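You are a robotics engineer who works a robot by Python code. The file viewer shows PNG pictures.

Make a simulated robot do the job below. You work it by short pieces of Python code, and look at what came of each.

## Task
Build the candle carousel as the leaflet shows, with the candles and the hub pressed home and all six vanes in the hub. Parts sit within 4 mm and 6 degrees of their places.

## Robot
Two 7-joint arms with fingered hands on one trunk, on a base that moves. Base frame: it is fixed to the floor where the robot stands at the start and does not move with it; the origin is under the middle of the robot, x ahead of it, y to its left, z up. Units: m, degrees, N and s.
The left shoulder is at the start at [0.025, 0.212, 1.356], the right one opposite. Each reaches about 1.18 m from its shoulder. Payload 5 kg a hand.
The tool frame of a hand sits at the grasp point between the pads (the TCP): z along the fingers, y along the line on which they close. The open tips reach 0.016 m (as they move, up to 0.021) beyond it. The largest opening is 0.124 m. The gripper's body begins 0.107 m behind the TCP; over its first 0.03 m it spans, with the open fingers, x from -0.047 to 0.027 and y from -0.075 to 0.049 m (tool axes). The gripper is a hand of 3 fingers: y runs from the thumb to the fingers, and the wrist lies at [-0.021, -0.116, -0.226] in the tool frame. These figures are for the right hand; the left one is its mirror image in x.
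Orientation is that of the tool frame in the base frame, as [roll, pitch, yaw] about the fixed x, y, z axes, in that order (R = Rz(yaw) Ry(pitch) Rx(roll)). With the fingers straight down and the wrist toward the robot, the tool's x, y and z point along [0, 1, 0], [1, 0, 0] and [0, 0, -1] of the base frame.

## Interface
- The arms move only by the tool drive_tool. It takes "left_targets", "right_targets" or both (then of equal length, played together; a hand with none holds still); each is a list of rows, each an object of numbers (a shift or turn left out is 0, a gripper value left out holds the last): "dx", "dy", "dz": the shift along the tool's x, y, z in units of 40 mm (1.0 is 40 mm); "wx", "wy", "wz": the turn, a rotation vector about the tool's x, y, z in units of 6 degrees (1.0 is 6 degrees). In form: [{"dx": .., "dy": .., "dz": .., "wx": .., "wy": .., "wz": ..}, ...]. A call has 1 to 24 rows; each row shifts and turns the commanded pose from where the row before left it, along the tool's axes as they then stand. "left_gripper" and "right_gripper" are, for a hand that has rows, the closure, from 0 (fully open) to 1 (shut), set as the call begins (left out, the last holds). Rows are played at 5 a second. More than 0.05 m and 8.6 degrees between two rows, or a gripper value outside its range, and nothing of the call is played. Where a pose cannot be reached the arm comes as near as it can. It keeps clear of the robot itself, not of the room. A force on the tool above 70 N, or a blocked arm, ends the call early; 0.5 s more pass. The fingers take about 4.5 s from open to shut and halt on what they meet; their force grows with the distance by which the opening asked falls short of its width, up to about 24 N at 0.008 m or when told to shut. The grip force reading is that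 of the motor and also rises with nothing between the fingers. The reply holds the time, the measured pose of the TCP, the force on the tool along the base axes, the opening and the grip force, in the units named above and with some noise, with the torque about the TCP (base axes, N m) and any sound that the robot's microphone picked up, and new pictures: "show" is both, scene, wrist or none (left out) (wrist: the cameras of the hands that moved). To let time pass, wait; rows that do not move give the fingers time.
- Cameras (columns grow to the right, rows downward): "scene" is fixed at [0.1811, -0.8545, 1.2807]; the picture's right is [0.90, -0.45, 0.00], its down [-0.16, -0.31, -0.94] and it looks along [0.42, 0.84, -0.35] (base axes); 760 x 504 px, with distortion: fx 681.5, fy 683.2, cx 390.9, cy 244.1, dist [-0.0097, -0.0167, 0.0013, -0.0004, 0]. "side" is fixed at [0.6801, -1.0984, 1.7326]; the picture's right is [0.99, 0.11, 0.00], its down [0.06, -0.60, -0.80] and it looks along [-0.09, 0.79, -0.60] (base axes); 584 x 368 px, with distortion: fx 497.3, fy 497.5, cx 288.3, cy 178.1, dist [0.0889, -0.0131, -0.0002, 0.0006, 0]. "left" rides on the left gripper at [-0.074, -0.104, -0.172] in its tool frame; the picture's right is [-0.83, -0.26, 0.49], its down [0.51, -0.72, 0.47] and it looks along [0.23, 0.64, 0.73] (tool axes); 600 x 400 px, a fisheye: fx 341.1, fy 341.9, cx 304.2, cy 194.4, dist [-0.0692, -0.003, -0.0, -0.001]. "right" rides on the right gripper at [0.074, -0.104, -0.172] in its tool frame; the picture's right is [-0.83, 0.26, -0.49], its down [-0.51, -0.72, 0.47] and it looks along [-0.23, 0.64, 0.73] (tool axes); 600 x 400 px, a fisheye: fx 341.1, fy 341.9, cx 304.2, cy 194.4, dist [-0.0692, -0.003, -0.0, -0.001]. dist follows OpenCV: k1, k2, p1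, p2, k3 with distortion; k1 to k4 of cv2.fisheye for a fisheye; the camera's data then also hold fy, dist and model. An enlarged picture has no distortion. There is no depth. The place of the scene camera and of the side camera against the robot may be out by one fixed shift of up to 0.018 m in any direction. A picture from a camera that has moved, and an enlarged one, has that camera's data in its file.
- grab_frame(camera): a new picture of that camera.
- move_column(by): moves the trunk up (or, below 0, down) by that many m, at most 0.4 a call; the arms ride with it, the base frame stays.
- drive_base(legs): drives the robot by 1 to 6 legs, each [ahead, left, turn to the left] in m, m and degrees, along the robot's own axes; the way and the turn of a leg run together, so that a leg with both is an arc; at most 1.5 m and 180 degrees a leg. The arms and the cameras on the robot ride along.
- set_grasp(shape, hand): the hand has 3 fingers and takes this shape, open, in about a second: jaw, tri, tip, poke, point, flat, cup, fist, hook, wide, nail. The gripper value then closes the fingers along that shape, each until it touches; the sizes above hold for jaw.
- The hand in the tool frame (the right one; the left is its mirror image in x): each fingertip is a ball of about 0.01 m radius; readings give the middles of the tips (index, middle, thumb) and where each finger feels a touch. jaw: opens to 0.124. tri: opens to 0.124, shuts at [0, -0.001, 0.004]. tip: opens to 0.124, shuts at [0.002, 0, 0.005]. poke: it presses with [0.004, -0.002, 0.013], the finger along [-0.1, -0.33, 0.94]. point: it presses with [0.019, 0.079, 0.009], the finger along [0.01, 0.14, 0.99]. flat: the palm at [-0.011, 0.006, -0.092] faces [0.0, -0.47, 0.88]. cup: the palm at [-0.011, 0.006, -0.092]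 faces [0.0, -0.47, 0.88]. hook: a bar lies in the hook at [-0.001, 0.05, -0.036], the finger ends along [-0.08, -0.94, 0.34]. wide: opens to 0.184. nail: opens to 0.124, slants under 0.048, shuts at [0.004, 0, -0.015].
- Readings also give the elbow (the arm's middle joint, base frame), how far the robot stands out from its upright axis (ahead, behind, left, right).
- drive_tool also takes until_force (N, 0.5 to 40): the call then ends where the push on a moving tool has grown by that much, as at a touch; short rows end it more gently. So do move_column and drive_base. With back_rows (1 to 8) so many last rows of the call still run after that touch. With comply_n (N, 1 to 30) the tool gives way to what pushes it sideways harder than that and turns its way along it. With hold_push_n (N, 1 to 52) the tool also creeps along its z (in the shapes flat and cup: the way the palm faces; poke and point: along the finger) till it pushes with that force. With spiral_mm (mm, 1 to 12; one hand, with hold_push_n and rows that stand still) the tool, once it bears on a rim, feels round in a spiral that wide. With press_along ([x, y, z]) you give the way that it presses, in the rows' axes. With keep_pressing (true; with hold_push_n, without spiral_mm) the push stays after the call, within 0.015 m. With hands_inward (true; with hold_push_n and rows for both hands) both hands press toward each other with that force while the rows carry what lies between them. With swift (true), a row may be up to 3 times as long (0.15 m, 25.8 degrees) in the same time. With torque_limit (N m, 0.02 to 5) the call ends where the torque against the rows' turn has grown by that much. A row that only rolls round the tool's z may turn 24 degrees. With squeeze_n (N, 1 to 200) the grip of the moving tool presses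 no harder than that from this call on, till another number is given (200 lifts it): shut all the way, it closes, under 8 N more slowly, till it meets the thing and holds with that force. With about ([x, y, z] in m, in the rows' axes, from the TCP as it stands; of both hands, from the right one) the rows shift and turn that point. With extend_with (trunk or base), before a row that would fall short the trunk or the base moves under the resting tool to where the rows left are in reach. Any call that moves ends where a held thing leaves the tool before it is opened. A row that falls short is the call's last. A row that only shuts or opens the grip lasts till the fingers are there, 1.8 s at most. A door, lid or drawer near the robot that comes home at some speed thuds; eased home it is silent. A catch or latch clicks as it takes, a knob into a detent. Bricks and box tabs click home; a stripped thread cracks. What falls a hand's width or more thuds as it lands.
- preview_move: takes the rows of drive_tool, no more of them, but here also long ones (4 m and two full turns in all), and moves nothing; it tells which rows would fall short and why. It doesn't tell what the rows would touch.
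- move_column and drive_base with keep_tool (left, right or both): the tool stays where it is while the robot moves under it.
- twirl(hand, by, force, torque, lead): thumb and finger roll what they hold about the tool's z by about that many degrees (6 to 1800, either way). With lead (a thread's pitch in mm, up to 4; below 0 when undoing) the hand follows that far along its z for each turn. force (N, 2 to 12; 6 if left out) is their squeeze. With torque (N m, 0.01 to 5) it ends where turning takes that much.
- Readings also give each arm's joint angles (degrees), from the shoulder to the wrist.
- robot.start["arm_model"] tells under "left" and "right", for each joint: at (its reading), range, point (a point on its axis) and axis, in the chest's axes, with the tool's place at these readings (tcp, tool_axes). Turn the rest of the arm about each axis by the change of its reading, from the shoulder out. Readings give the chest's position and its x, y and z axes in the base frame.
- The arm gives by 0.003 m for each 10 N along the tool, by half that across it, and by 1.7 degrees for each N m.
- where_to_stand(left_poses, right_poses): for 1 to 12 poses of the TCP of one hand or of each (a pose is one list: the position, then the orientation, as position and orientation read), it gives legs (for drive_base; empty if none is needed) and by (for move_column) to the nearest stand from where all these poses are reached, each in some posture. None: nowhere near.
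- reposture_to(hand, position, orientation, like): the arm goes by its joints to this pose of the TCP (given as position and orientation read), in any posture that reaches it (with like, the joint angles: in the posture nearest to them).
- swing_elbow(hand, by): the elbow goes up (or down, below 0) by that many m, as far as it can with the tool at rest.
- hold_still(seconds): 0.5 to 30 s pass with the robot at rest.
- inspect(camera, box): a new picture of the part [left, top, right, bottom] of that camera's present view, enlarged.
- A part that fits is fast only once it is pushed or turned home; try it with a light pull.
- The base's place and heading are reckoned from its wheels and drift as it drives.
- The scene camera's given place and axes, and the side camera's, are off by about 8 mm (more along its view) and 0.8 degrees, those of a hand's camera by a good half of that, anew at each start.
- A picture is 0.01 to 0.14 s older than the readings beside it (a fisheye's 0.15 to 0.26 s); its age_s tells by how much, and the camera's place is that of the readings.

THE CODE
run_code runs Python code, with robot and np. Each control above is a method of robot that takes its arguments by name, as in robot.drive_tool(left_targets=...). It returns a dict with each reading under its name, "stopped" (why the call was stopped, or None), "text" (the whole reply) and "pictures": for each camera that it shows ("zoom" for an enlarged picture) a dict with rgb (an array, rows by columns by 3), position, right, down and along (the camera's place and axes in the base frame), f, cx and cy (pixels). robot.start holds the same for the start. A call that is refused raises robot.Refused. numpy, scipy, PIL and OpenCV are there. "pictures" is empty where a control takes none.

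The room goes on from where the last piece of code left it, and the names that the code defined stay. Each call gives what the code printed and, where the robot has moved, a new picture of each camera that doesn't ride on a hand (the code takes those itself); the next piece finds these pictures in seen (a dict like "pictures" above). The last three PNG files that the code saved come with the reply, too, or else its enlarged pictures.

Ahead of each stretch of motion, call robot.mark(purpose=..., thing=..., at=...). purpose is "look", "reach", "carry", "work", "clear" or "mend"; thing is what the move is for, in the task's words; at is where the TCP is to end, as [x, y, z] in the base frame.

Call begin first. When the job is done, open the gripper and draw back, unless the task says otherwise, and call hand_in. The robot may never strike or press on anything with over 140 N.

Request:
begin()

```text
The code runs in /workdir/runs/start0.
time: 0.0
left_position: [0.8571, 0.0481, 1.1314]
left_orientation: [-180.0, 0.1, 89.9]
left_force: [0.7, 0.1, 0.6]
left_moment: [0.01, 0.01, 0.0]
left_finger_gap: 0.1237
left_grip_force: 0.0
left_shape: jaw
left_fingertips: [[-0.0087, 0.0705, 0.0041], [0.0158, 0.071, 0.0045], [-0.0001, -0.0715, 0.0022]]
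left_joint angles: [72.0, 15.2, -39.4, 84.2, 25.5, -93.0, 35.7]
left_elbow: [0.4399, 0.316, 1.1409]
right_position: [0.5814, -0.5266, 1.159]
right_orientation: [-180.0, 0.0, 90.0]
right_force: [-0.8, 0.1, -0.1]
right_moment: [0.04, -0.02, -0.01]
right_finger_gap: 0.1236
right_grip_force: 0.1
right_shape: jaw
right_fingertips: [[0.0089, 0.0716, 0.0041], [-0.0161, 0.0711, 0.005], [-0.0001, -0.0718, 0.0013]]
right_joint angles: [4.5, 83.4, 16.4, 115.1, 72.4, -66.4, 25.4]
right_elbow: [0.0549, -0.6882, 1.307]
trunk travel left (down, up): [-0.539, 0.025]
robot x, y, heading: [-0.0016, -0.0002, -0.1]
stands out: [0.953, 0.26, 0.407, 0.769]
chest position: [0.0058, 0.0007, 1.36]
chest axes: [[0.9761, 0.0, -0.2171], [0.0, 1.0, 0.0], [0.2171, 0.0, 0.9761]]
at 0 s; pictures: scene, side
```

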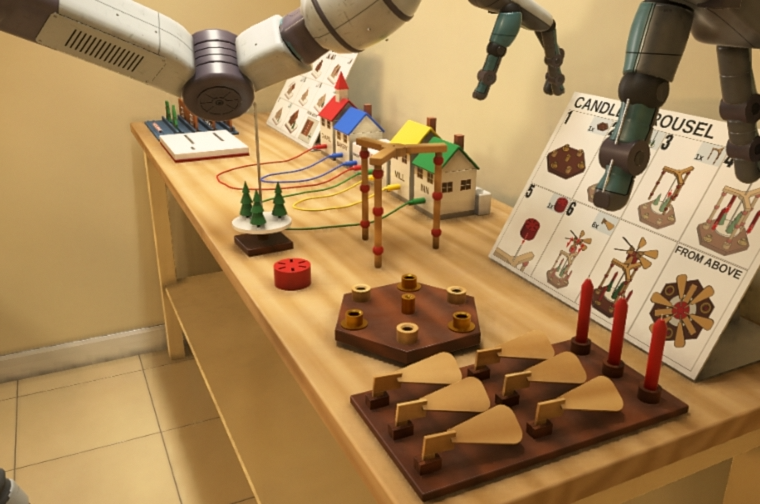

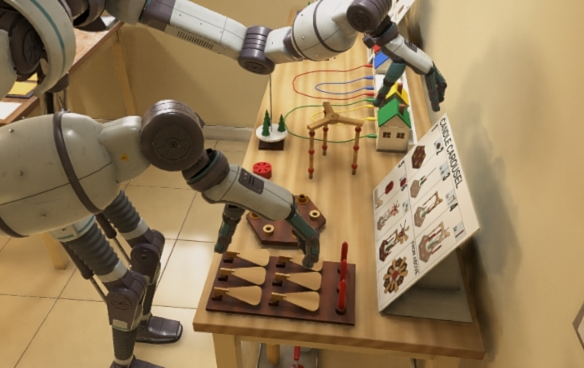

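```python
from PIL import Image
import cv2
print(robot.start.keys())
print(robot.start['arm_model'])
def save(p,name):
    Image.fromarray(np.asarray(p['rgb']).astype('uint8')).save(name)
r=robot.inspect(camera='scene',box=[480,80,760,380]); save(r['pictures']['zoom'],'a.png')
print(r['text']); print({k:v for k,v in r['pictures']['zoom'].items() if k!='rgb'}, r['pictures']['zoom']['rgb'].shape)
r=robot.grab_frame(camera='right'); save(r['pictures']['right'],'b.png'); R0=r['pictures']['right']
print({k:v for k,v in R0.items() if k!='rgb'})
r=robot.grab_frame(camera='left'); save(r['pictures']['left'],'c.png'); L0=r['pictures']['left']
```

```text
dict_keys(['stopped', 'text', 'time', 'left_position', 'left_orientation', 'left_force', 'left_moment', 'left_finger_gap', 'left_grip_force', 'left_shape', 'left_fingertips', 'left_joint angles', 'left_elbow', 'right_position', 'right_orientation', 'right_force', 'right_moment', 'right_finger_gap', 'right_grip_force', 'right_shape', 'right_fingertips', 'right_joint angles', 'right_elbow', 'trunk travel left (down, up)', 'robot x, y, heading', 'stands out', 'chest position', 'chest axes', 'pictures', 'arm_model'])
{'left': {'at': [71.99, 15.19, -39.36, 84.24, 25.47, -92.96, 35.69], 'range': [[-66.0, 170.0], [-23.0, 147.0], [-147.0, 147.0], [2.0, 144.0], [-164.0, 164.0], [-115.0, 115.0], [-172.0, 172.0]], 'point': [[0.02, 0.1279, 0.0], [0.02, 0.2117, 0.0], [0.1517, 0.2493, -0.0428], [0.4733, 0.3151, -0.1182], [0.5735, 0.2443, -0.0394], [0.7198, 0.0693, 0.156], [0.7616, 0.0693, 0.1203]], 'axis': [[0.0, -1.0, 0.0], [0.3091, 0.0, 0.951], [-0.9178, -0.262, 0.2983], [-0.0034, -0.7461, -0.6658], [-0.4871, 0.5827, -0.6505], [-0.3786, -0.8121, -0.444], [-0.7608, -0.0001, 0.649]], 'slides': [False, False, False, False, False, False, False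], 'tcp': [0.8818, 0.048, -0.039], 'tool_axes': [[-0.0001, 1.0, 0.0001], [0.9762, 0.0001, 0.2171], [0.2171, 0.0001, -0.9762]]}, 'right': {'at': [4.52, 83.44, 16.38, 115.14, 72.36, -66.38, 25.43], 'range': [[-66.0, 170.0], [-23.0, 147.0], [-147.0, 147.0], [2.0, 144.0], [-164.0, 164.0], [-115.0, 115.0], [-172.0, 172.0]], 'point': [[0.02, -0.128, 0.0], [0.02, -0.2117, 0.0], [0.0213, -0.3543, -0.0163], [0.0578, -0.6882, -0.0417], [0.1914, -0.6654, 0.0122], [0.4442, -0.5474, 0.1233], [0.4861, -0.5475, 0.0876]], 'axis': [[0.0, -1.0, 0.0], [-0.9969, 0.0, -0.0789], [0.009, -0.9935, -0.1139], [-0.3563, -0.1096, 0.9279], [0.842, 0.3929, 0.3697], [0.2781, -0.9033, 0.3267], [0.7609, -0.0004, -0.6489]], 'slides': [False, False, False, False, False, False, False], 'tcp': [0.6062, -0.5262, -0.0717], 'tool_axes': [[0.0006, 1.0, 0.0001], [0.9761, -0.0006, 0.2172], [0.2172, -0.0001, -0.9761]]}}
1.68 times; it has an f, cx and cy of its own
{'position': array([ 0.1811, -0.8545,  1.2807]), 'right': array([ 0.895 , -0.4461,  0.    ]), 'down': array([-0.1559, -0.3128, -0.9369]), 'along': array([ 0.418 ,  0.8385, -0.3496]), 'f': 1142.2, 'cx': 96.1, 'cy': 276.6, 'age_s': 0.037} (505, 760, 3)
{'position': array([ 0.4783, -0.4534,  1.3302]), 'right': array([ 0.2617, -0.8303,  0.4921]), 'down': array([-0.7207, -0.5073, -0.4724]), 'along': array([ 0.6419, -0.2311, -0.7312]), 'f': 341.1, 'cx': 304.2, 'cy': 194.4, 'fy': 341.9, 'dist': array([-0.0692, -0.003 , -0.    , -0.001 ]), 'model': 'fisheye', 'age_s': 0.222}
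at 0 s; pictures: a.png, b.png, c.png
```

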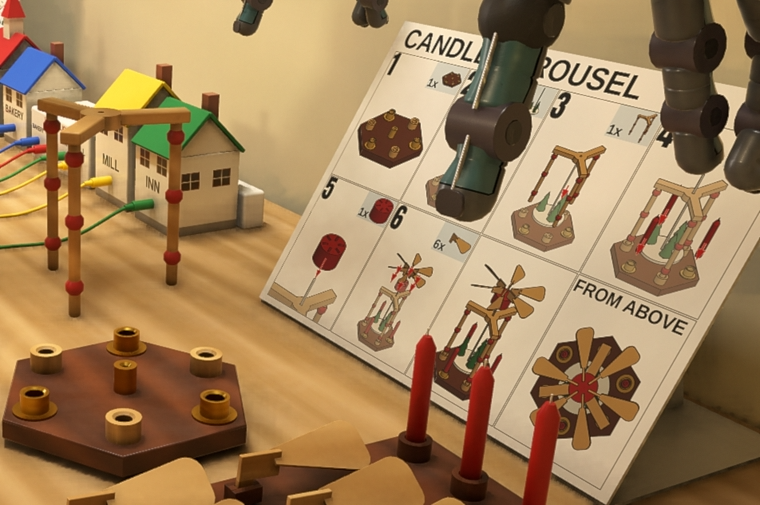

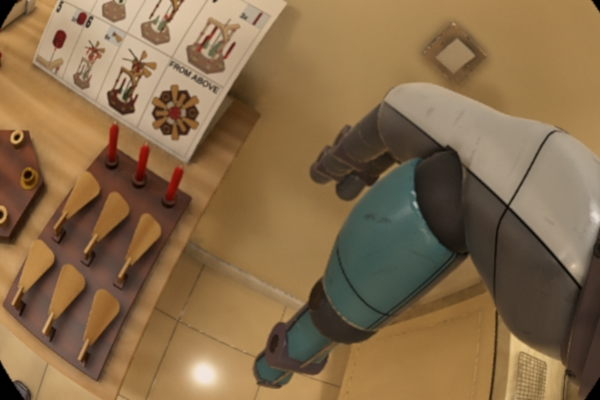

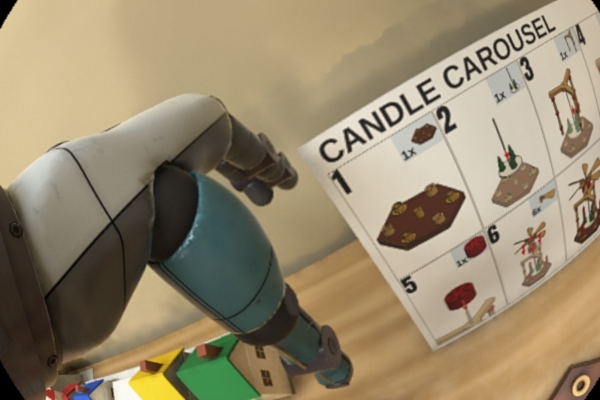

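```python
def insp(cam,box,name):
    r=robot.inspect(camera=cam,box=box); p=r['pictures']['zoom']; save(p,name); return p
insp('left',[420,30,600,230],'a.png')
insp('scene',[490,180,670,330],'b.png')
insp('scene',[630,130,760,270],'c.png')
```

```text
at 0 s; pictures: a.png, b.png, c.png
```

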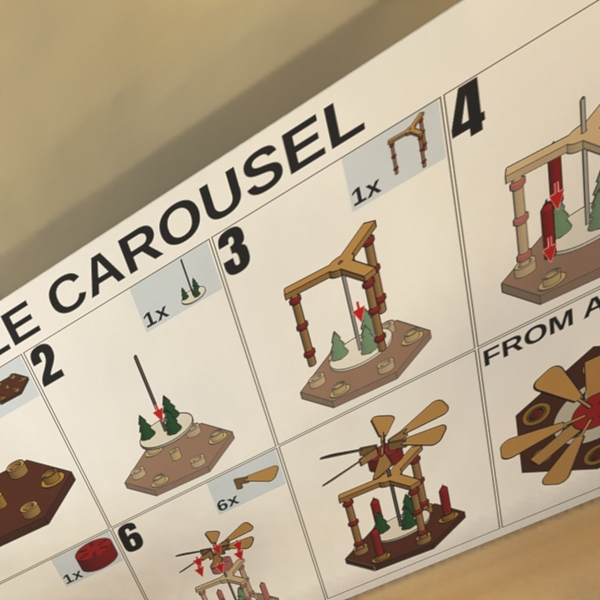

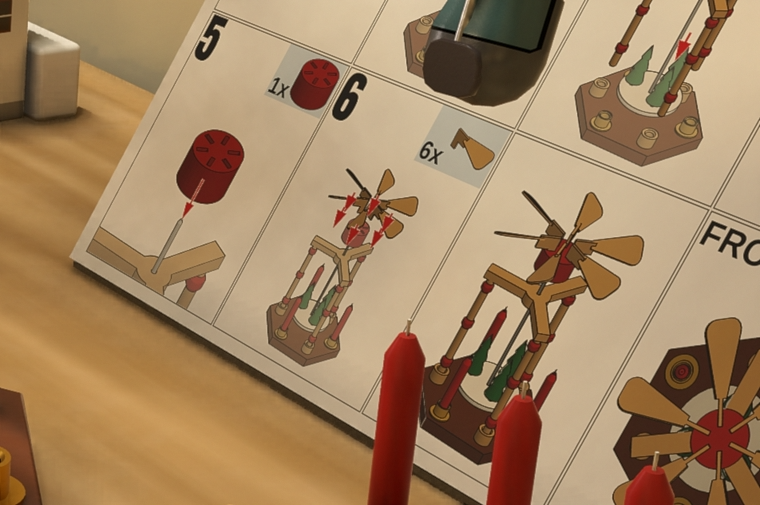

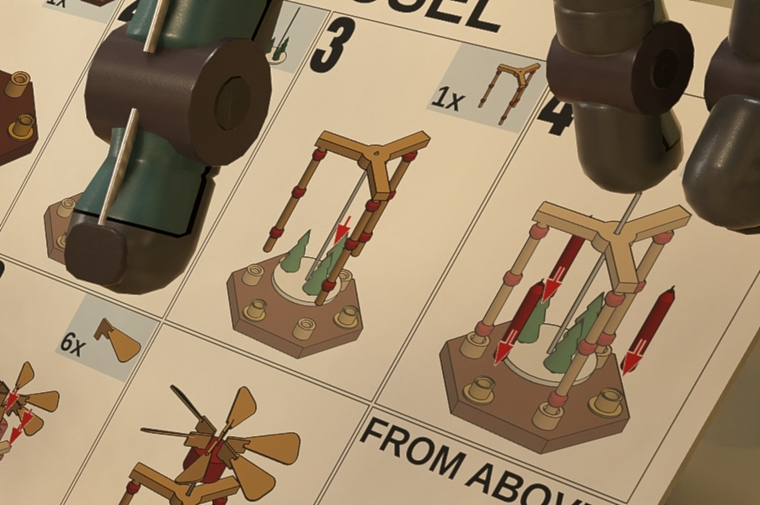

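```python
insp('scene',[625,260,745,360],'a.png')
insp('scene',[340,300,640,500],'b.png')
insp('scene',[200,90,460,300],'c.png')
```

```text
at 0 s; pictures: a.png, b.png, c.png
```

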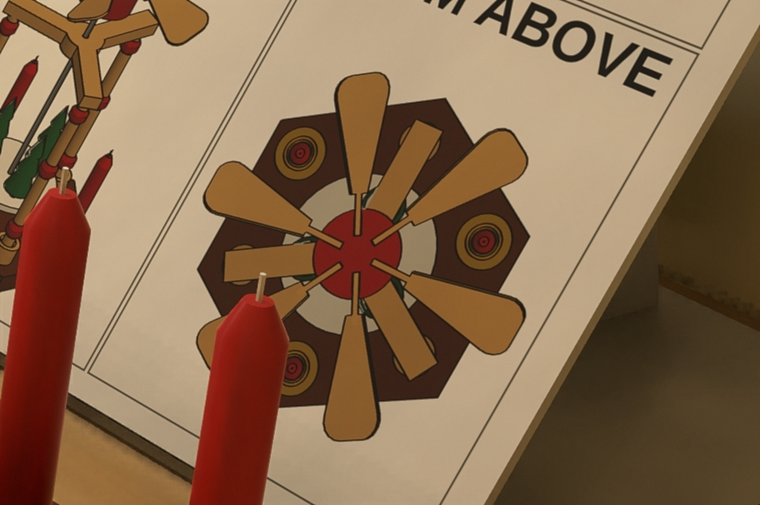

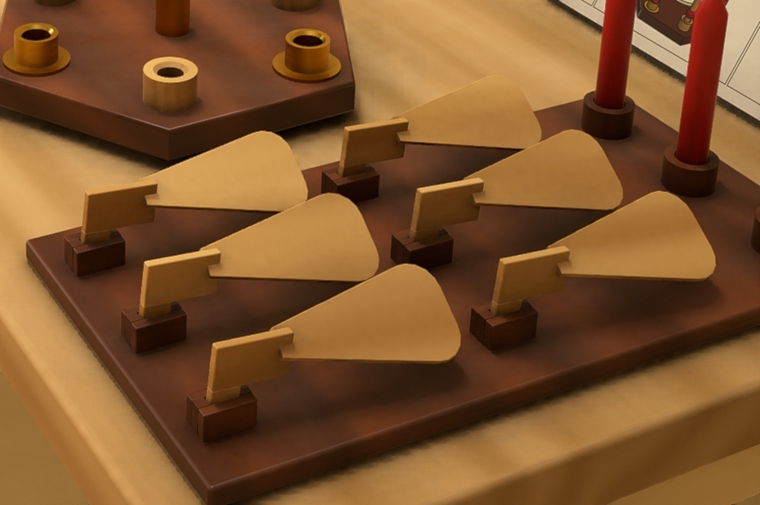

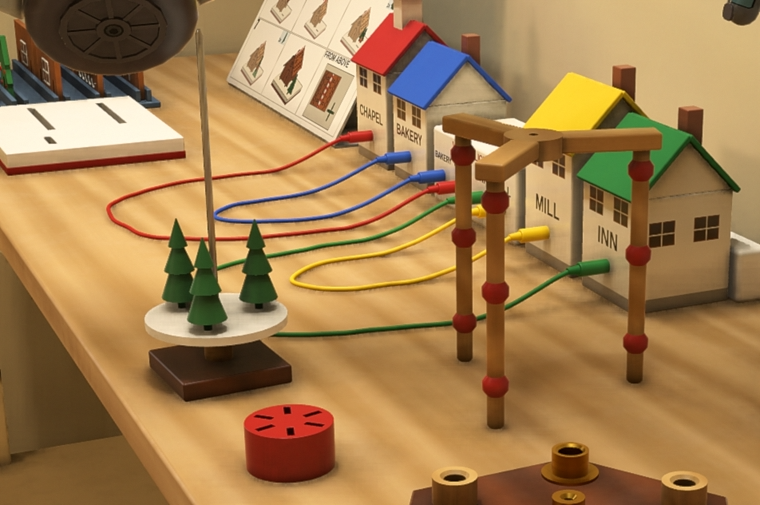

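```python
Z={}
Z['base_sc']=insp('scene',[328,262,490,370],'a.png')
Z['base_si']=insp('side',[235,185,335,255],'b.png')
Z['hub_sc']=insp('scene',[262,250,322,298],'c.png')
for k in Z: print(k,{a:b for a,b in Z[k].items() if a!='rgb'},Z[k]['rgb'].shape)
```

```text
base_sc {'position': array([ 0.1811, -0.8545,  1.2807]), 'right': array([ 0.895 , -0.4461,  0.    ]), 'down': array([-0.1559, -0.3128, -0.9369]), 'along': array([ 0.418 ,  0.8385, -0.3496]), 'f': 3191.1, 'cx': 295.0, 'cy': -83.4, 'age_s': 0.037} (505, 760, 3)
base_si {'position': array([ 0.6801, -1.0984,  1.7326]), 'right': array([0.9942, 0.1076, 0.    ]), 'down': array([ 0.0649, -0.5997, -0.7976]), 'along': array([-0.0858,  0.793 , -0.6032]), 'f': 2652.7, 'cx': 309.5, 'cy': -36.9, 'age_s': 0.018} (372, 584, 3)
hub_sc {'position': array([ 0.1811, -0.8545,  1.2807]), 'right': array([ 0.895 , -0.4461,  0.    ]), 'down': array([-0.1559, -0.3128, -0.9369]), 'along': array([ 0.418 ,  0.8385, -0.3496]), 'f': 7174.4, 'cx': 1420.9, 'cy': -61.4, 'age_s': 0.037} (505, 760, 3)
at 0 s; pictures: a.png, b.png, c.png
```

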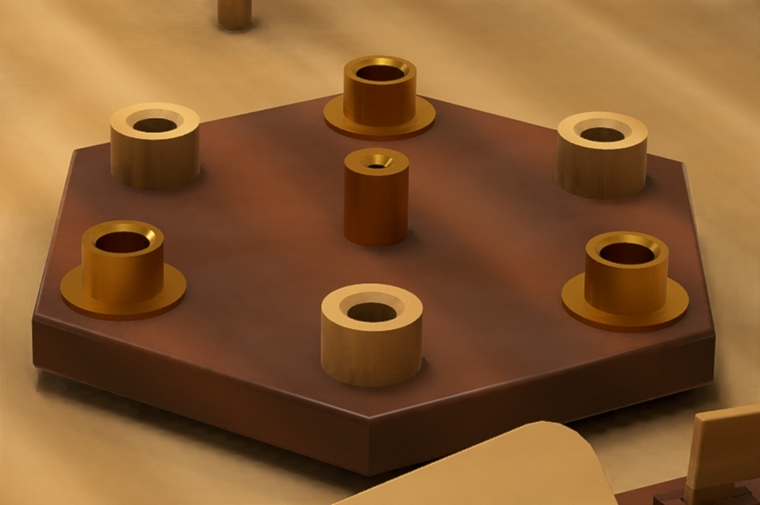

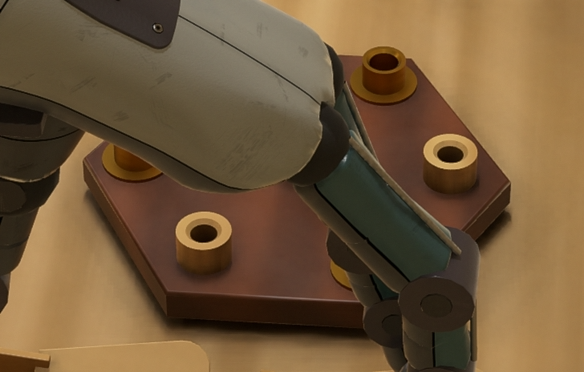

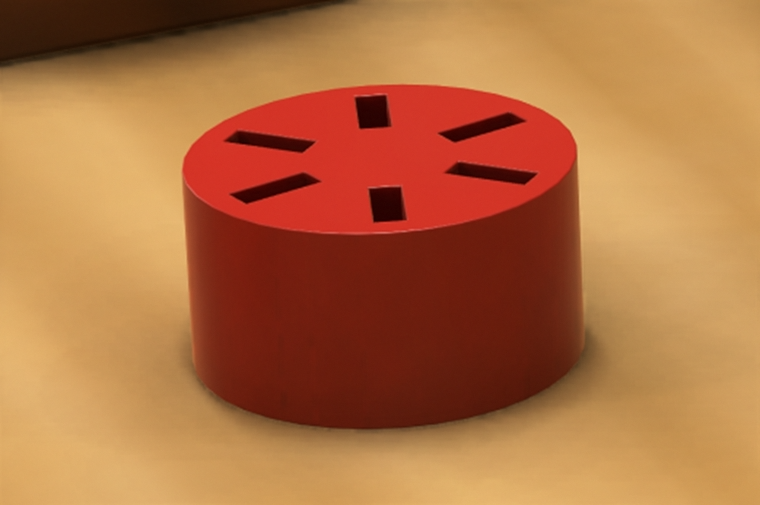

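```python
Z['rot_sc']=insp('scene',[205,175,325,262],'a.png')
Z['rot_si']=insp('side',[205,68,335,182],'b.png')
Z['fr_si']=insp('side',[275,95,400,185],'c.png')
```

```text
at 0 s; pictures: a.png, b.png, c.png
```

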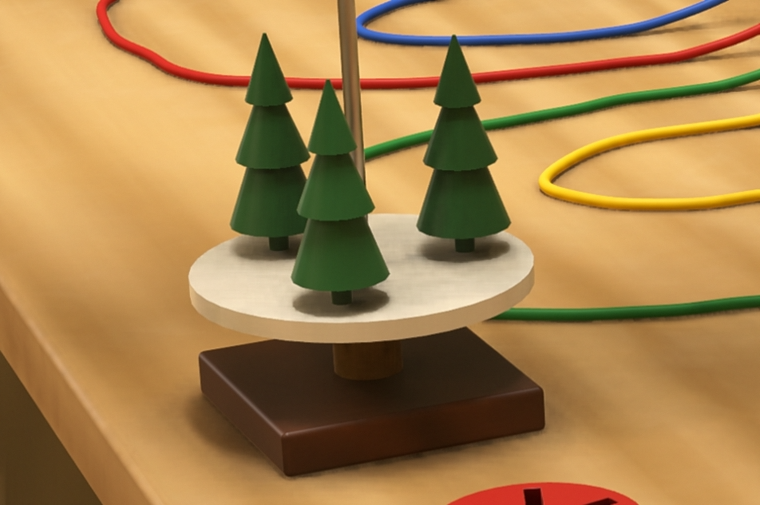

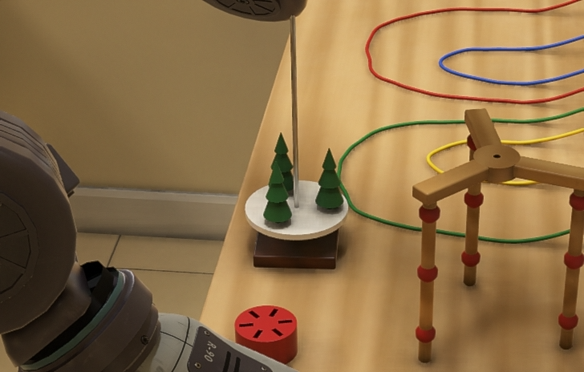

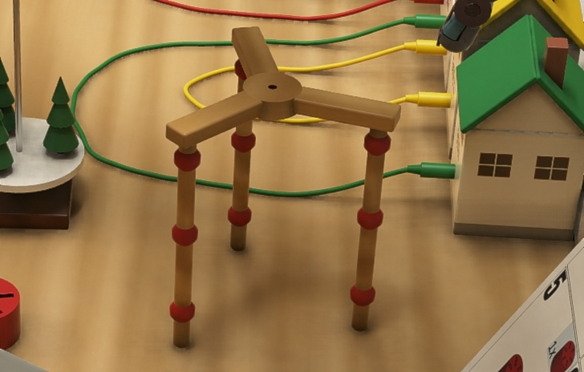

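```python
Z['fr_sc']=insp('scene',[300,130,510,272],'a.png')
Z['tray_si']=insp('side',[200,235,365,330],'b.png')
Z['can_sc']=insp('scene',[520,270,730,420],'c.png')
```

```text
at 0 s; pictures: a.png, b.png, c.png
```

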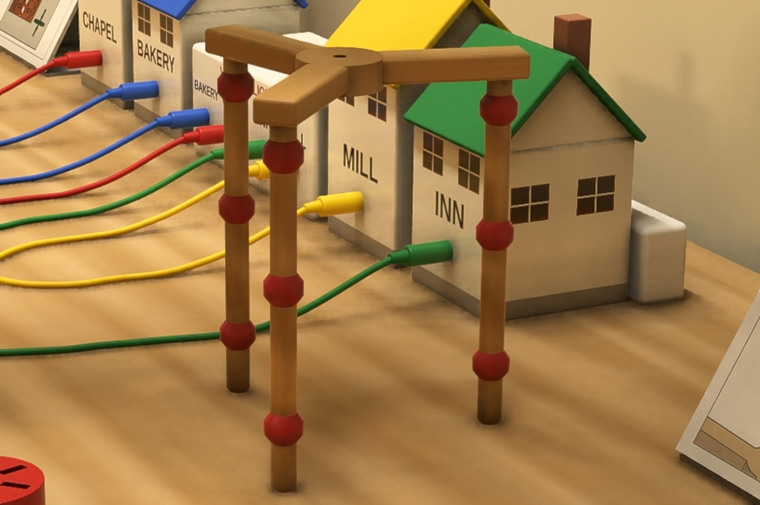

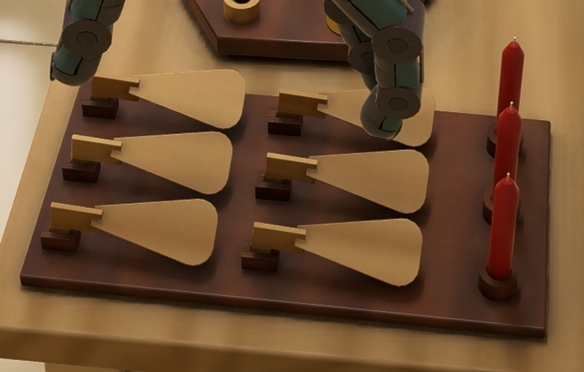

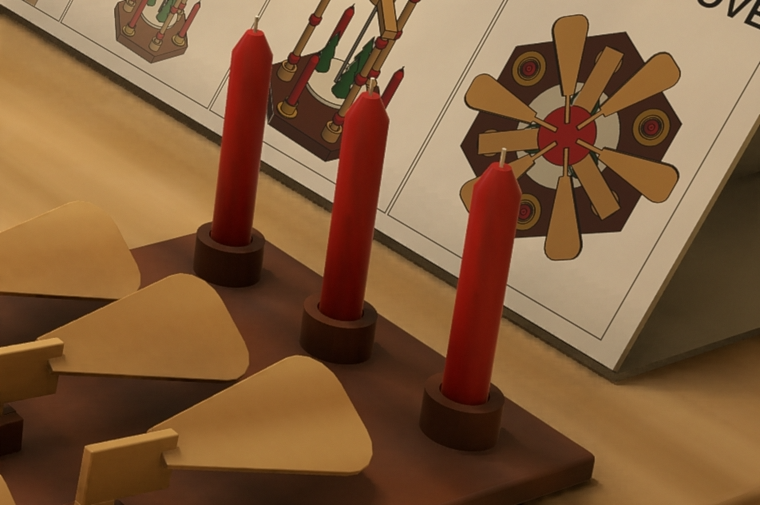

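```python
from scipy.spatial.transform import Rotation as Rot
from scipy.optimize import least_squares
np.set_printoptions(precision=4,suppress=True,linewidth=150)
def Rc(p):
    M=np.stack([p['right'],p['down'],p['along']],1); u,s,v=np.linalg.svd(M); return u@v
def ray(p,uv):
    d=Rc(p)@np.array([(uv[0]-p['cx'])/p['f'],(uv[1]-p['cy'])/p['f'],1]); return np.array(p['position']),d/np.linalg.norm(d)
def tri(rays):
    A=np.zeros((3,3));b=np.zeros(3)
    for o,d in rays:
        M=np.eye(3)-np.outer(d,d);A+=M;b+=M@o
    x=np.linalg.solve(A,b)
    return x,[round(float(np.linalg.norm(np.cross(x-o,d)))*1000,1) for o,d in rays]
OBS={
'cupN':[('base_sc',(380,69)),('base_si',(384,58))],
'sockE':[('base_sc',(602.5,130)),('base_si',(450.5,151))],
'sockS':[('base_sc',(372,306)),('base_si',(203.5,230))],
'hexS':[('base_sc',(370,417)),('base_si',(166,292))],
'tree1':[('rot_sc',(264.5,33)),('rot_si',(281.5,132))],
'tree2':[('rot_sc',(328.5,79)),('rot_si',(277.5,159))],
'tree3':[('rot_sc',(454,35)),('rot_si',(329,148))],
'frhole':[('fr_sc',(339.5,55.5)),('fr_si',(272.5,86.5))],
'ballS1':[('fr_sc',(283,428)),('fr_si',(182.5,311))],
'ballS2':[('fr_sc',(283.5,289)),('fr_si',(185,235))],
'ballE1':[('fr_sc',(491,365)),('fr_si',(362.5,295))],
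'ballE2':[('fr_sc',(495,234)),('fr_si',(370,218))],
'ballN1':[('fr_sc',(237.5,335)),('fr_si',(239.5,216))],
'ballN2':[('fr_sc',(236.5,208)),('fr_si',(243,141))],
'wick1':[('can_sc',(257.5,17)),('tray_si',(514.5,37))],
'wick2':[('can_sc',(374.5,79)),('tray_si',(512,101))],
'wick3':[('can_sc',(504,149)),('tray_si',(508.5,173))],
'traySE':[('can_sc',(594,453)),('tray_si',(546,329))],
}
for k,o in OBS.items(): print(k,*tri([ray(Z[a],uv) for a,uv in o]))
Z['can_r0']=insp('right',[90,110,200,220],'a.png')
Z['van_r0']=insp('right',[0,200,140,380],'b.png')
Z['base_r0']=insp('right',[0,115,110,245],'c.png')
```

```text
cupN [ 0.605  -0.0666  0.8948] [3.2, 3.2]
sockE [ 0.643  -0.1332  0.894 ] [2.8, 2.8]
sockS [ 0.5323 -0.1989  0.8923] [3.0, 3.0]
hexS [ 0.5182 -0.2248  0.8761] [3.0, 3.0]
tree1 [0.4631 0.2582 0.9726] [5.8, 5.8]
tree2 [0.4671 0.2078 0.9716] [4.9, 4.9]
tree3 [0.5121 0.2323 0.9726] [5.4, 5.4]
frhole [0.6705 0.1111 1.0423] [4.3, 4.3]
ballS1 [0.6184 0.0638 0.887 ] [4.2, 4.2]
ballS2 [0.6181 0.0611 0.953 ] [4.6, 4.6]
ballE1 [0.7432 0.0939 0.8883] [3.6, 3.6]
ballE2 [0.7429 0.0925 0.9541] [3.7, 3.7]
ballN1 [0.6516 0.1856 0.8887] [4.6, 4.6]
ballN2 [0.6513 0.1837 0.9546] [4.6, 4.6]
wick1 [ 0.7191 -0.2992  0.9662] [1.1, 1.1]
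wick2 [ 0.7188 -0.3547  0.966 ] [0.2, 0.2]
wick3 [ 0.7178 -0.4104  0.9652] [0.2, 0.2]
traySE [ 0.7473 -0.4378  0.8632] [0.0, 0.0]
at 0 s; pictures: a.png, b.png, c.png
```

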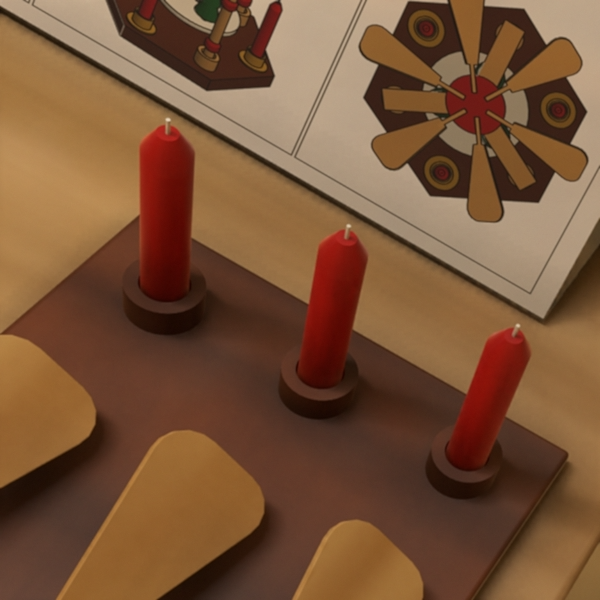

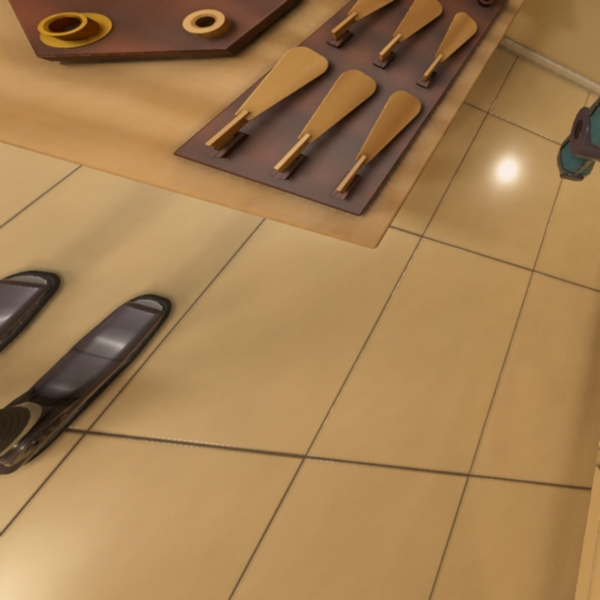

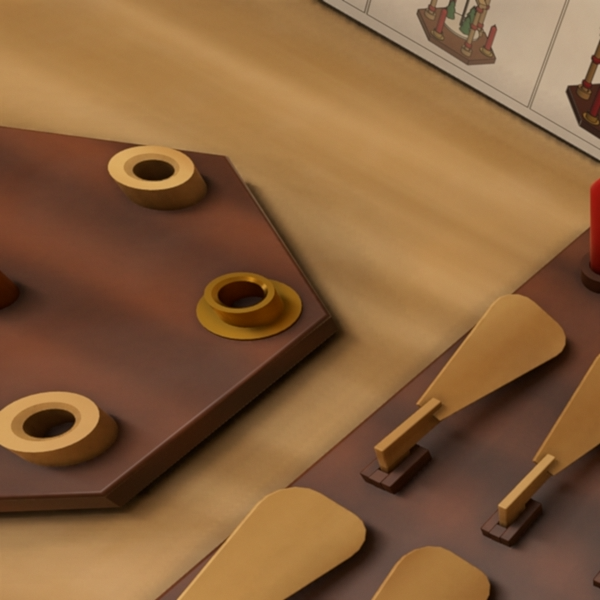

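```python
Z['lf_sc']=insp('scene',[460,30,580,110],'a.png')
Z['rf_sc']=insp('scene',[580,110,760,230],'b.png')
Z['rf_si']=insp('side',[205,195,330,275],'c.png')
```

```text
at 0 s; pictures: a.png, b.png, c.png
```

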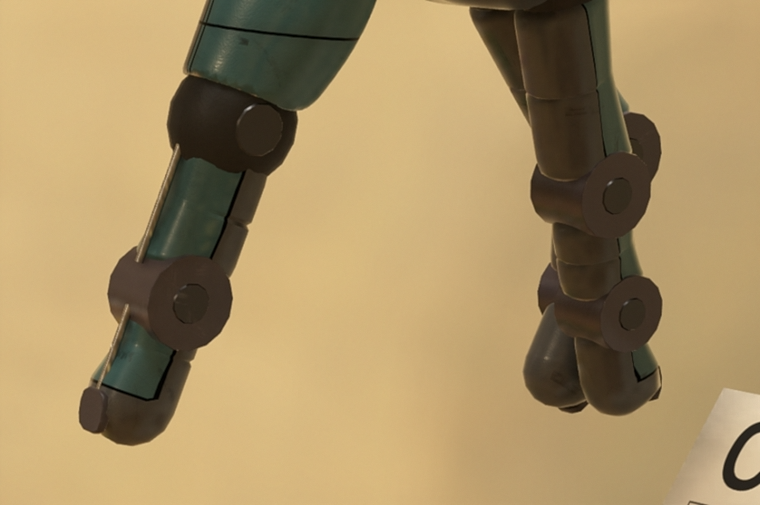

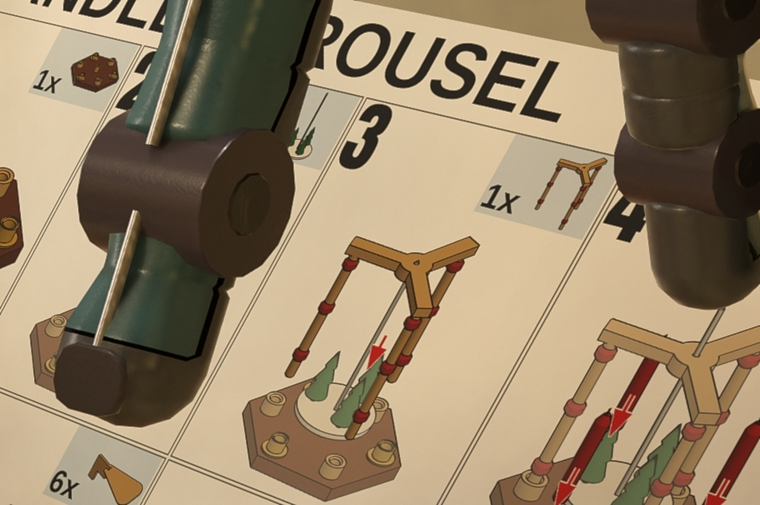

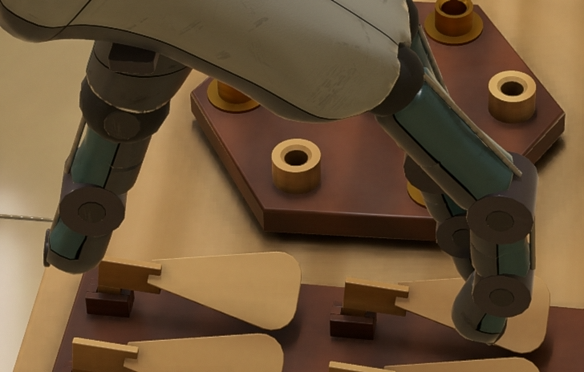

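```python
Z['v_sc']=insp('scene',[405,395,535,481],'a.png')
Z['rf_r0']=insp('right',[290,120,400,220],'b.png')
Z['rt_r0']=insp('right',[235,310,335,400],'c.png')
```

```text
at 0 s; pictures: a.png, b.png, c.png
```

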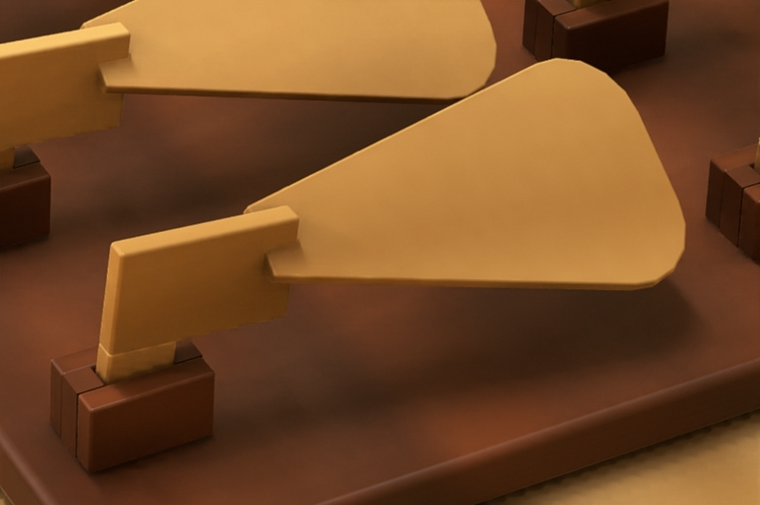

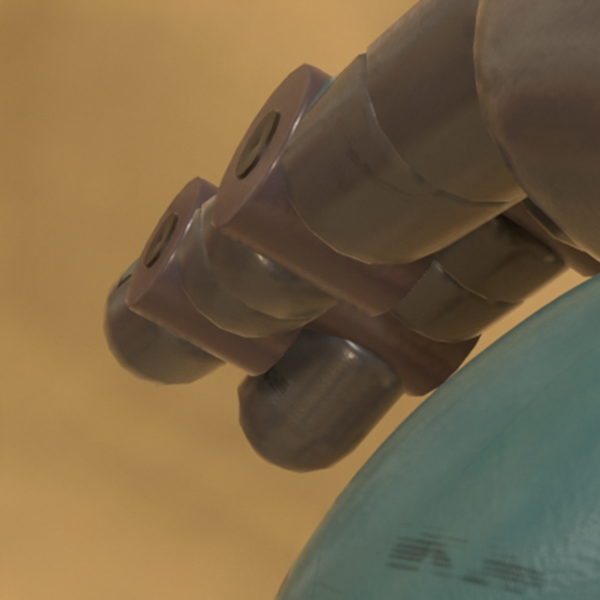

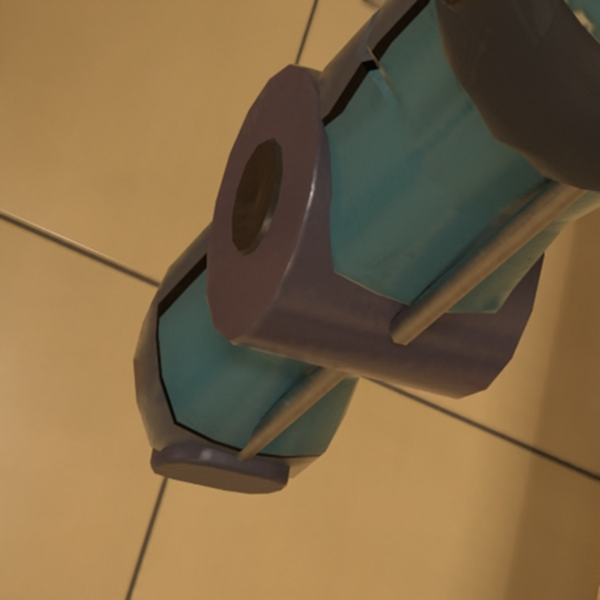

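```python
Z['lf_si']=insp('side',[360,65,460,125],'a.png')
Z['lf_l0']=insp('left',[215,130,315,220],'b.png')
Z['base_l0']=insp('left',[540,350,600,400],'c.png')
for k in ['lf_si','lf_l0','base_l0','rf_r0','rt_r0','can_r0']: print(k,{a:b for a,b in Z[k].items() if a!='rgb'})
print({a:b for a,b in L0.items() if a!='rgb'})
```

```text
lf_si {'position': array([ 0.6801, -1.0984,  1.7326]), 'right': array([0.9942, 0.1076, 0.    ]), 'down': array([ 0.0649, -0.5997, -0.7976]), 'along': array([-0.0858,  0.793 , -0.6032]), 'f': 2950.8, 'cx': -422.8, 'cy': 675.0, 'age_s': 0.018}
lf_l0 {'position': array([ 0.7537, -0.0252,  1.3025]), 'right': array([-0.2623, -0.8306, -0.4912]), 'down': array([-0.7226,  0.5065, -0.4704]), 'along': array([ 0.6395,  0.2315, -0.7331]), 'f': 1966.2, 'cx': 536.6, 'cy': 417.1, 'age_s': 0.179}
base_l0 {'position': array([ 0.7537, -0.0252,  1.3025]), 'right': array([-0.2623, -0.8306, -0.4912]), 'down': array([-0.7226,  0.5065, -0.4704]), 'along': array([ 0.6395,  0.2315, -0.7331]), 'f': 404.1, 'cx': -266.9, 'cy': -266.9, 'age_s': 0.179}
rf_r0 {'position': array([ 0.4783, -0.4534,  1.3302]), 'right': array([ 0.2617, -0.8303,  0.4921]), 'down': array([-0.7207, -0.5073, -0.4724]), 'along': array([ 0.6419, -0.2311, -0.7312]), 'f': 1771.8, 'cx': 75.0, 'cy': 434.4, 'age_s': 0.222}
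rt_r0 {'position': array([ 0.4783, -0.4534,  1.3302]), 'right': array([ 0.2617, -0.8303,  0.4921]), 'down': array([-0.7207, -0.5073, -0.4724]), 'along': array([ 0.6419, -0.2311, -0.7312]), 'f': 1614.1, 'cx': 411.2, 'cy': -573.5, 'age_s': 0.222}
can_r0 {'position': array([ 0.4783, -0.4534,  1.3302]), 'right': array([ 0.2617, -0.8303,  0.4921]), 'down': array([-0.7207, -0.5073, -0.4724]), 'along': array([ 0.6419, -0.2311, -0.7312]), 'f': 1293.8, 'cx': 1011.4, 'cy': 440.2, 'age_s': 0.222}
{'position': array([ 0.7537, -0.0252,  1.3025]), 'right': array([-0.2623, -0.8306, -0.4912]), 'down': array([-0.7226,  0.5065, -0.4704]), 'along': array([ 0.6395,  0.2315, -0.7331]), 'f': 341.1, 'cx': 304.2, 'cy': 194.4, 'fy': 341.9, 'dist': array([-0.0692, -0.003 , -0.    , -0.001 ]), 'model': 'fisheye', 'age_s': 0.179}
at 0 s; pictures: a.png, b.png, c.png
```

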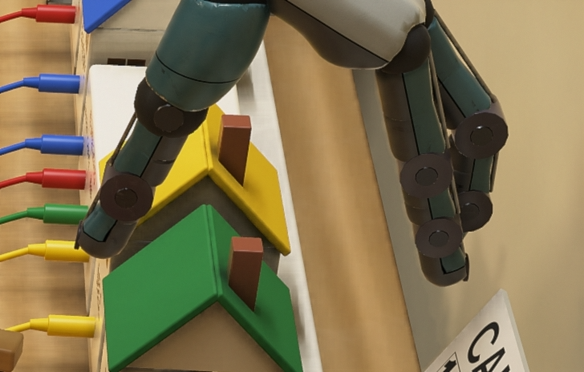

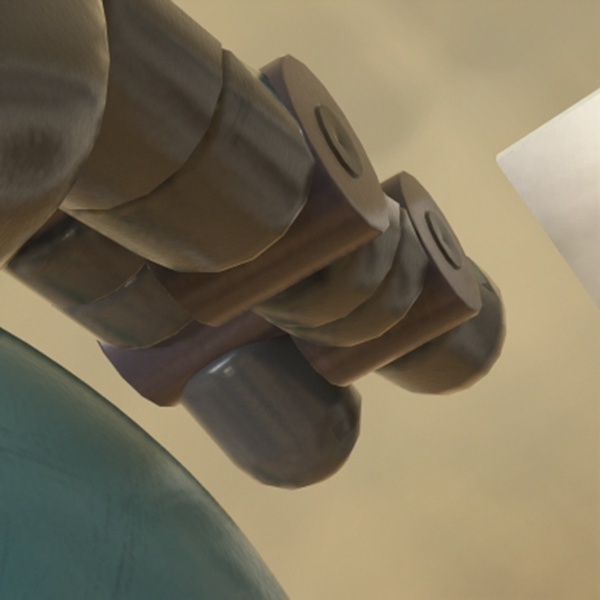

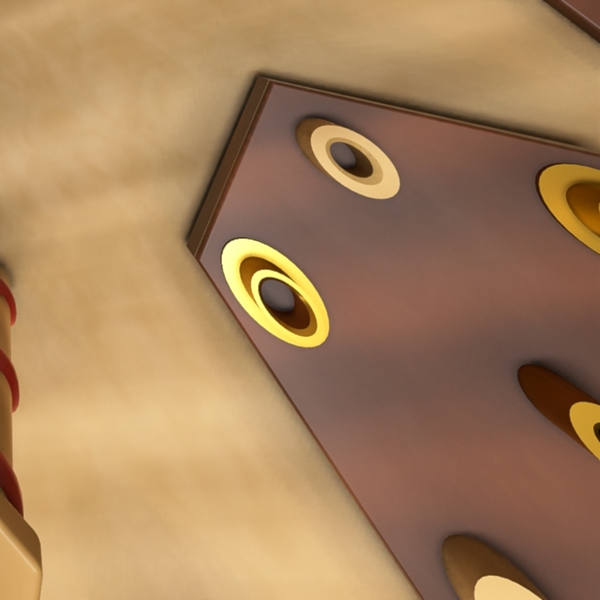

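```python
S0=robot.start
def Rof(o): return Rot.from_euler('xyz',o,degrees=True).as_matrix()
def tips(s,h):
    return np.array(s[h+'_position'])+np.array(s[h+'_fingertips'])@Rof(s[h+'_orientation']).T
def camof(k):
    s=k.split('_')[-1]
    return 'scene' if s.startswith('sc') else 'side' if s.startswith('si') else 'right' if s.startswith('r') else 'left'
CAMS=['scene','side','left','right']
CAL={c:np.zeros(7) for c in CAMS}
def cpose(k,cal=None):
    cal=cal or CAL; p=Z[k]; c=cal[camof(k)]
    if '_R' not in p: p['_R']=Rc(p)
    R=p['_R']
    return np.array(p['position'])+R@c[:3], R@Rot.from_rotvec(c[3:6]).as_matrix(), p['f']*(1+c[6])
def proj(k,X,cal=None):
    o,R,f=cpose(k,cal); q=(np.asarray(X)-o)@R; p=Z[k]
    return np.stack([p['cx']+f*q[...,0]/q[...,2],p['cy']+f*q[...,1]/q[...,2]],-1)
def cray(k,uv,cal=None):
    o,R,f=cpose(k,cal);p=Z[k]; d=R@np.array([(uv[0]-p['cx'])/f,(uv[1]-p['cy'])/f,1]); return o,d/np.linalg.norm(d)
def onz(k,uv,z):
    o,d=cray(k,uv); return o+d*(z-o[2])/d[2]
def T3(o): return tri([cray(a,uv) for a,uv in o])
tl,tr=tips(S0,'left'),tips(S0,'right')
KN=[('lf_sc',(133,400),tl[2],.001),('lf_sc',(561,371),tl[1],.0007),('lf_sc',(617,377),tl[0],.0007),
('rf_sc',(135,352),tr[2],.001),('rf_sc',(704,255),tr[0],.0007),
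('rf_si',(75,246),tr[2],.001),('rf_si',(479,318),tr[1],.0007),
('lf_si',(103,232),tl[2],.001),('lf_si',(444,263),tl[0],.0007),
('rf_r0',(303,408),tr[1],.0007),('rf_r0',(165,323),tr[0],.0007),('rt_r0',(246,368),tr[2],.001),
('lf_l0',(291,418),tl[1],.0007),('lf_l0',(440,328),tl[0],.0007)]
for k,uv,X,s in KN: print(k,uv,proj(k,X))
OBS['wick1'].append(('can_r0',(167.5,119)));OBS['wick2'].append(('can_r0',(349,226)));OBS['wick3'].append(('can_r0',(518,325)))
OBS['sockE']+= [('base_r0',(151.5,167)),('base_l0',(355,161.5))]
OBS['sockS']+= [('base_r0',(47.5,421))]
OBS['hexS']+= [('base_r0',(105,492))]
OBS['cupN']+= [('base_l0',(284,303))]
OBS['cupSE']=[('base_sc',(627,250)),('base_r0',(240,293))]
OBS['traySE']+=[('can_r0',(568,454))]
CON=[lambda P:(P['sockE'][2]-P['sockS'][2])/.0002,lambda P:(P['wick1'][2]-P['wick3'][2])/.0003,
 lambda P:(P['ballS1'][2]-P['ballE1'][2])/.0002,lambda P:(P['ballS1'][2]-P['ballN1'][2])/.0002,
 lambda P:(P['ballS2'][2]-P['ballE2'][2])/.0002,lambda P:(P['ballS2'][2]-P['ballN2'][2])/.0002]
for n in 'SEN':
    CON.append(lambda P,n=n:(P['ball%s1'%n][:2]-P['ball%s2'%n][:2])/.0002)
CON.append(lambda P:((P['ballS1']+P['ballE1']+P['ballN1'])[:2]/3-P['frhole'][:2])/.0002)
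def BA(verbose=True):
    global CAL,PT
    names=list(OBS); x0=np.concatenate([CAL[c] for c in CAMS]+[T3(OBS[n])[0] for n in names])
    def un(x): return {c:x[7*i:7*i+7] for i,c in enumerate(CAMS)},{n:x[28+3*i:31+3*i] for i,n in enumerate(names)}
    def res(x,show=False):
        cal,P=un(x); r=[]; cache={}
        def e(k,uv,X):
            if k not in cache: cache[k]=cpose(k,cal)
            o,R,f=cache[k];p=Z[k]; q=(X-o)@R; d=np.array([(uv[0]-p['cx'])/f,(uv[1]-p['cy'])/f,1]); d/=np.linalg.norm(d)
            return q-d*(q@d)
        for c in CAMS:
            s=1 if c in('scene','side') else .55
            r+= [cal[c][:3]/(.009 if s==1 else .003),cal[c][3:6]/(.008*s),[cal[c][6]/.001]]
        for n in names:
            for k,uv in OBS[n]:
                v=e(k,uv,P[n]); r.append(v/(.0005 if camof(k)=='side' else .0003))
                if show and np.linalg.norm(v)>.0005: print(' res',n,k,v*1000)
        for k,uv,X,s in KN:
            v=e(k,uv,X); r.append(v/s)
            if show and np.linalg.norm(v)>.0005: print(' kn',k,uv,v*1000)
        for c in CON: r.append(np.atleast_1d(c(P)))
        return np.concatenate(r)
    s=least_squares(res,x0,loss='soft_l1',x_scale=.001)
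    CAL,PT=un(s.x)
    if verbose:
        res(s.x,True)
        for c in CAMS: print(c,CAL[c][:3]*1000,np.degrees(CAL[c][3:6]),CAL[c][6])
        for n in names: print(n,PT[n])
BA()
```

```text
lf_sc (133, 400) [124.219  400.4024]
lf_sc (561, 371) [541.8183 367.6701]
lf_sc (617, 377) [600.1195 377.4498]
rf_sc (135, 352) [132.8557 322.36  ]
rf_sc (704, 255) [687.3306 231.3595]
rf_si (75, 246) [ 80.7286 219.3542]
rf_si (479, 318) [483.572  291.9164]
lf_si (103, 232) [109.9885 209.4421]
lf_si (444, 263) [449.7567 240.6458]
rf_r0 (303, 408) [298.9104 454.6464]
rf_r0 (165, 323) [164.1358 361.6205]
rt_r0 (246, 368) [254.4454 377.405 ]
lf_l0 (291, 418) [284.9559 429.417 ]
lf_l0 (440, 328) [435.2759 335.3073]
 res cupN base_si [ 0.3366  0.507  -0.0276]
 res tree2 rot_si [0.2974 1.0506 0.1426]
 res ballS2 fr_si [-0.0382 -0.9478 -0.0481]
 res wick2 tray_si [ 0.1528  1.0234 -0.1813]
 res traySE tray_si [-0.8451 -0.2067  0.1716]
 kn lf_sc (561, 371) [-0.6483 -0.6981 -0.0083]
 kn lf_sc (617, 377) [0.1375 0.4794 0.0747]
 kn rf_sc (704, 255) [ 1.1007  0.8662 -0.4844]
 kn rf_si (75, 246) [ 0.0551 -1.2468  0.1819]
 kn rf_si (479, 318) [-0.3894 -0.8948  0.1681]
 kn lf_si (103, 232) [ 0.6037  0.0961 -0.0931]
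 kn rf_r0 (303, 408) [0.0366 1.1545 0.0125]
 kn rt_r0 (246, 368) [ 0.1709 -1.358   0.8095]
scene [ 7.3983 -7.1153 14.9597] [-0.2491 -0.2936 -0.4464] 0.0003664469625882682
side [ 1.7684 -5.351  -0.5571] [0.1919 0.0148 0.0111] -6.934851392048522e-05
left [-0.444   0.3902 -1.0831] [-0.1584 -0.0383 -0.1404] -1.3867198590989884e-05
right [0.4964 4.1447 4.5159] [-0.3395 -0.12   -0.0193] 0.00014187825629321786
cupN [ 0.608  -0.0619  0.8994]
sockE [ 0.6451 -0.129   0.8998]
sockS [ 0.5351 -0.1975  0.8998]
hexS [ 0.5216 -0.2235  0.8843]
tree1 [0.4664 0.271  0.9723]
tree2 [0.4705 0.2181 0.9718]
tree3 [0.5155 0.2445 0.9726]
frhole [0.6742 0.1232 1.043 ]
ballS1 [0.6214 0.0705 0.8902]
ballS2 [0.6214 0.0704 0.9552]
ballE1 [0.7465 0.1036 0.8902]
ballE2 [0.7465 0.1036 0.9553]
ballN1 [0.6548 0.1955 0.8901]
ballN2 [0.6548 0.1955 0.9552]
wick1 [ 0.7213 -0.2933  0.9715]
wick2 [ 0.7205 -0.3494  0.9715]
wick3 [ 0.7196 -0.4049  0.9715]
traySE [ 0.7476 -0.4335  0.8722]
cupSE [ 0.6109 -0.1981  0.8999]
at 0 s; pictures: none, as the robot has not moved
```

```python
Z['sh_sc']=insp('scene',[195,90,321,174],'a.png')
Z['sh_si']=insp('side',[225,68,322,130],'b.png')
Z['hub_si']=insp('side',[220,125,317,187],'c.png')
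```

```text
at 0 s; pictures: a.png, b.png, c.png
```

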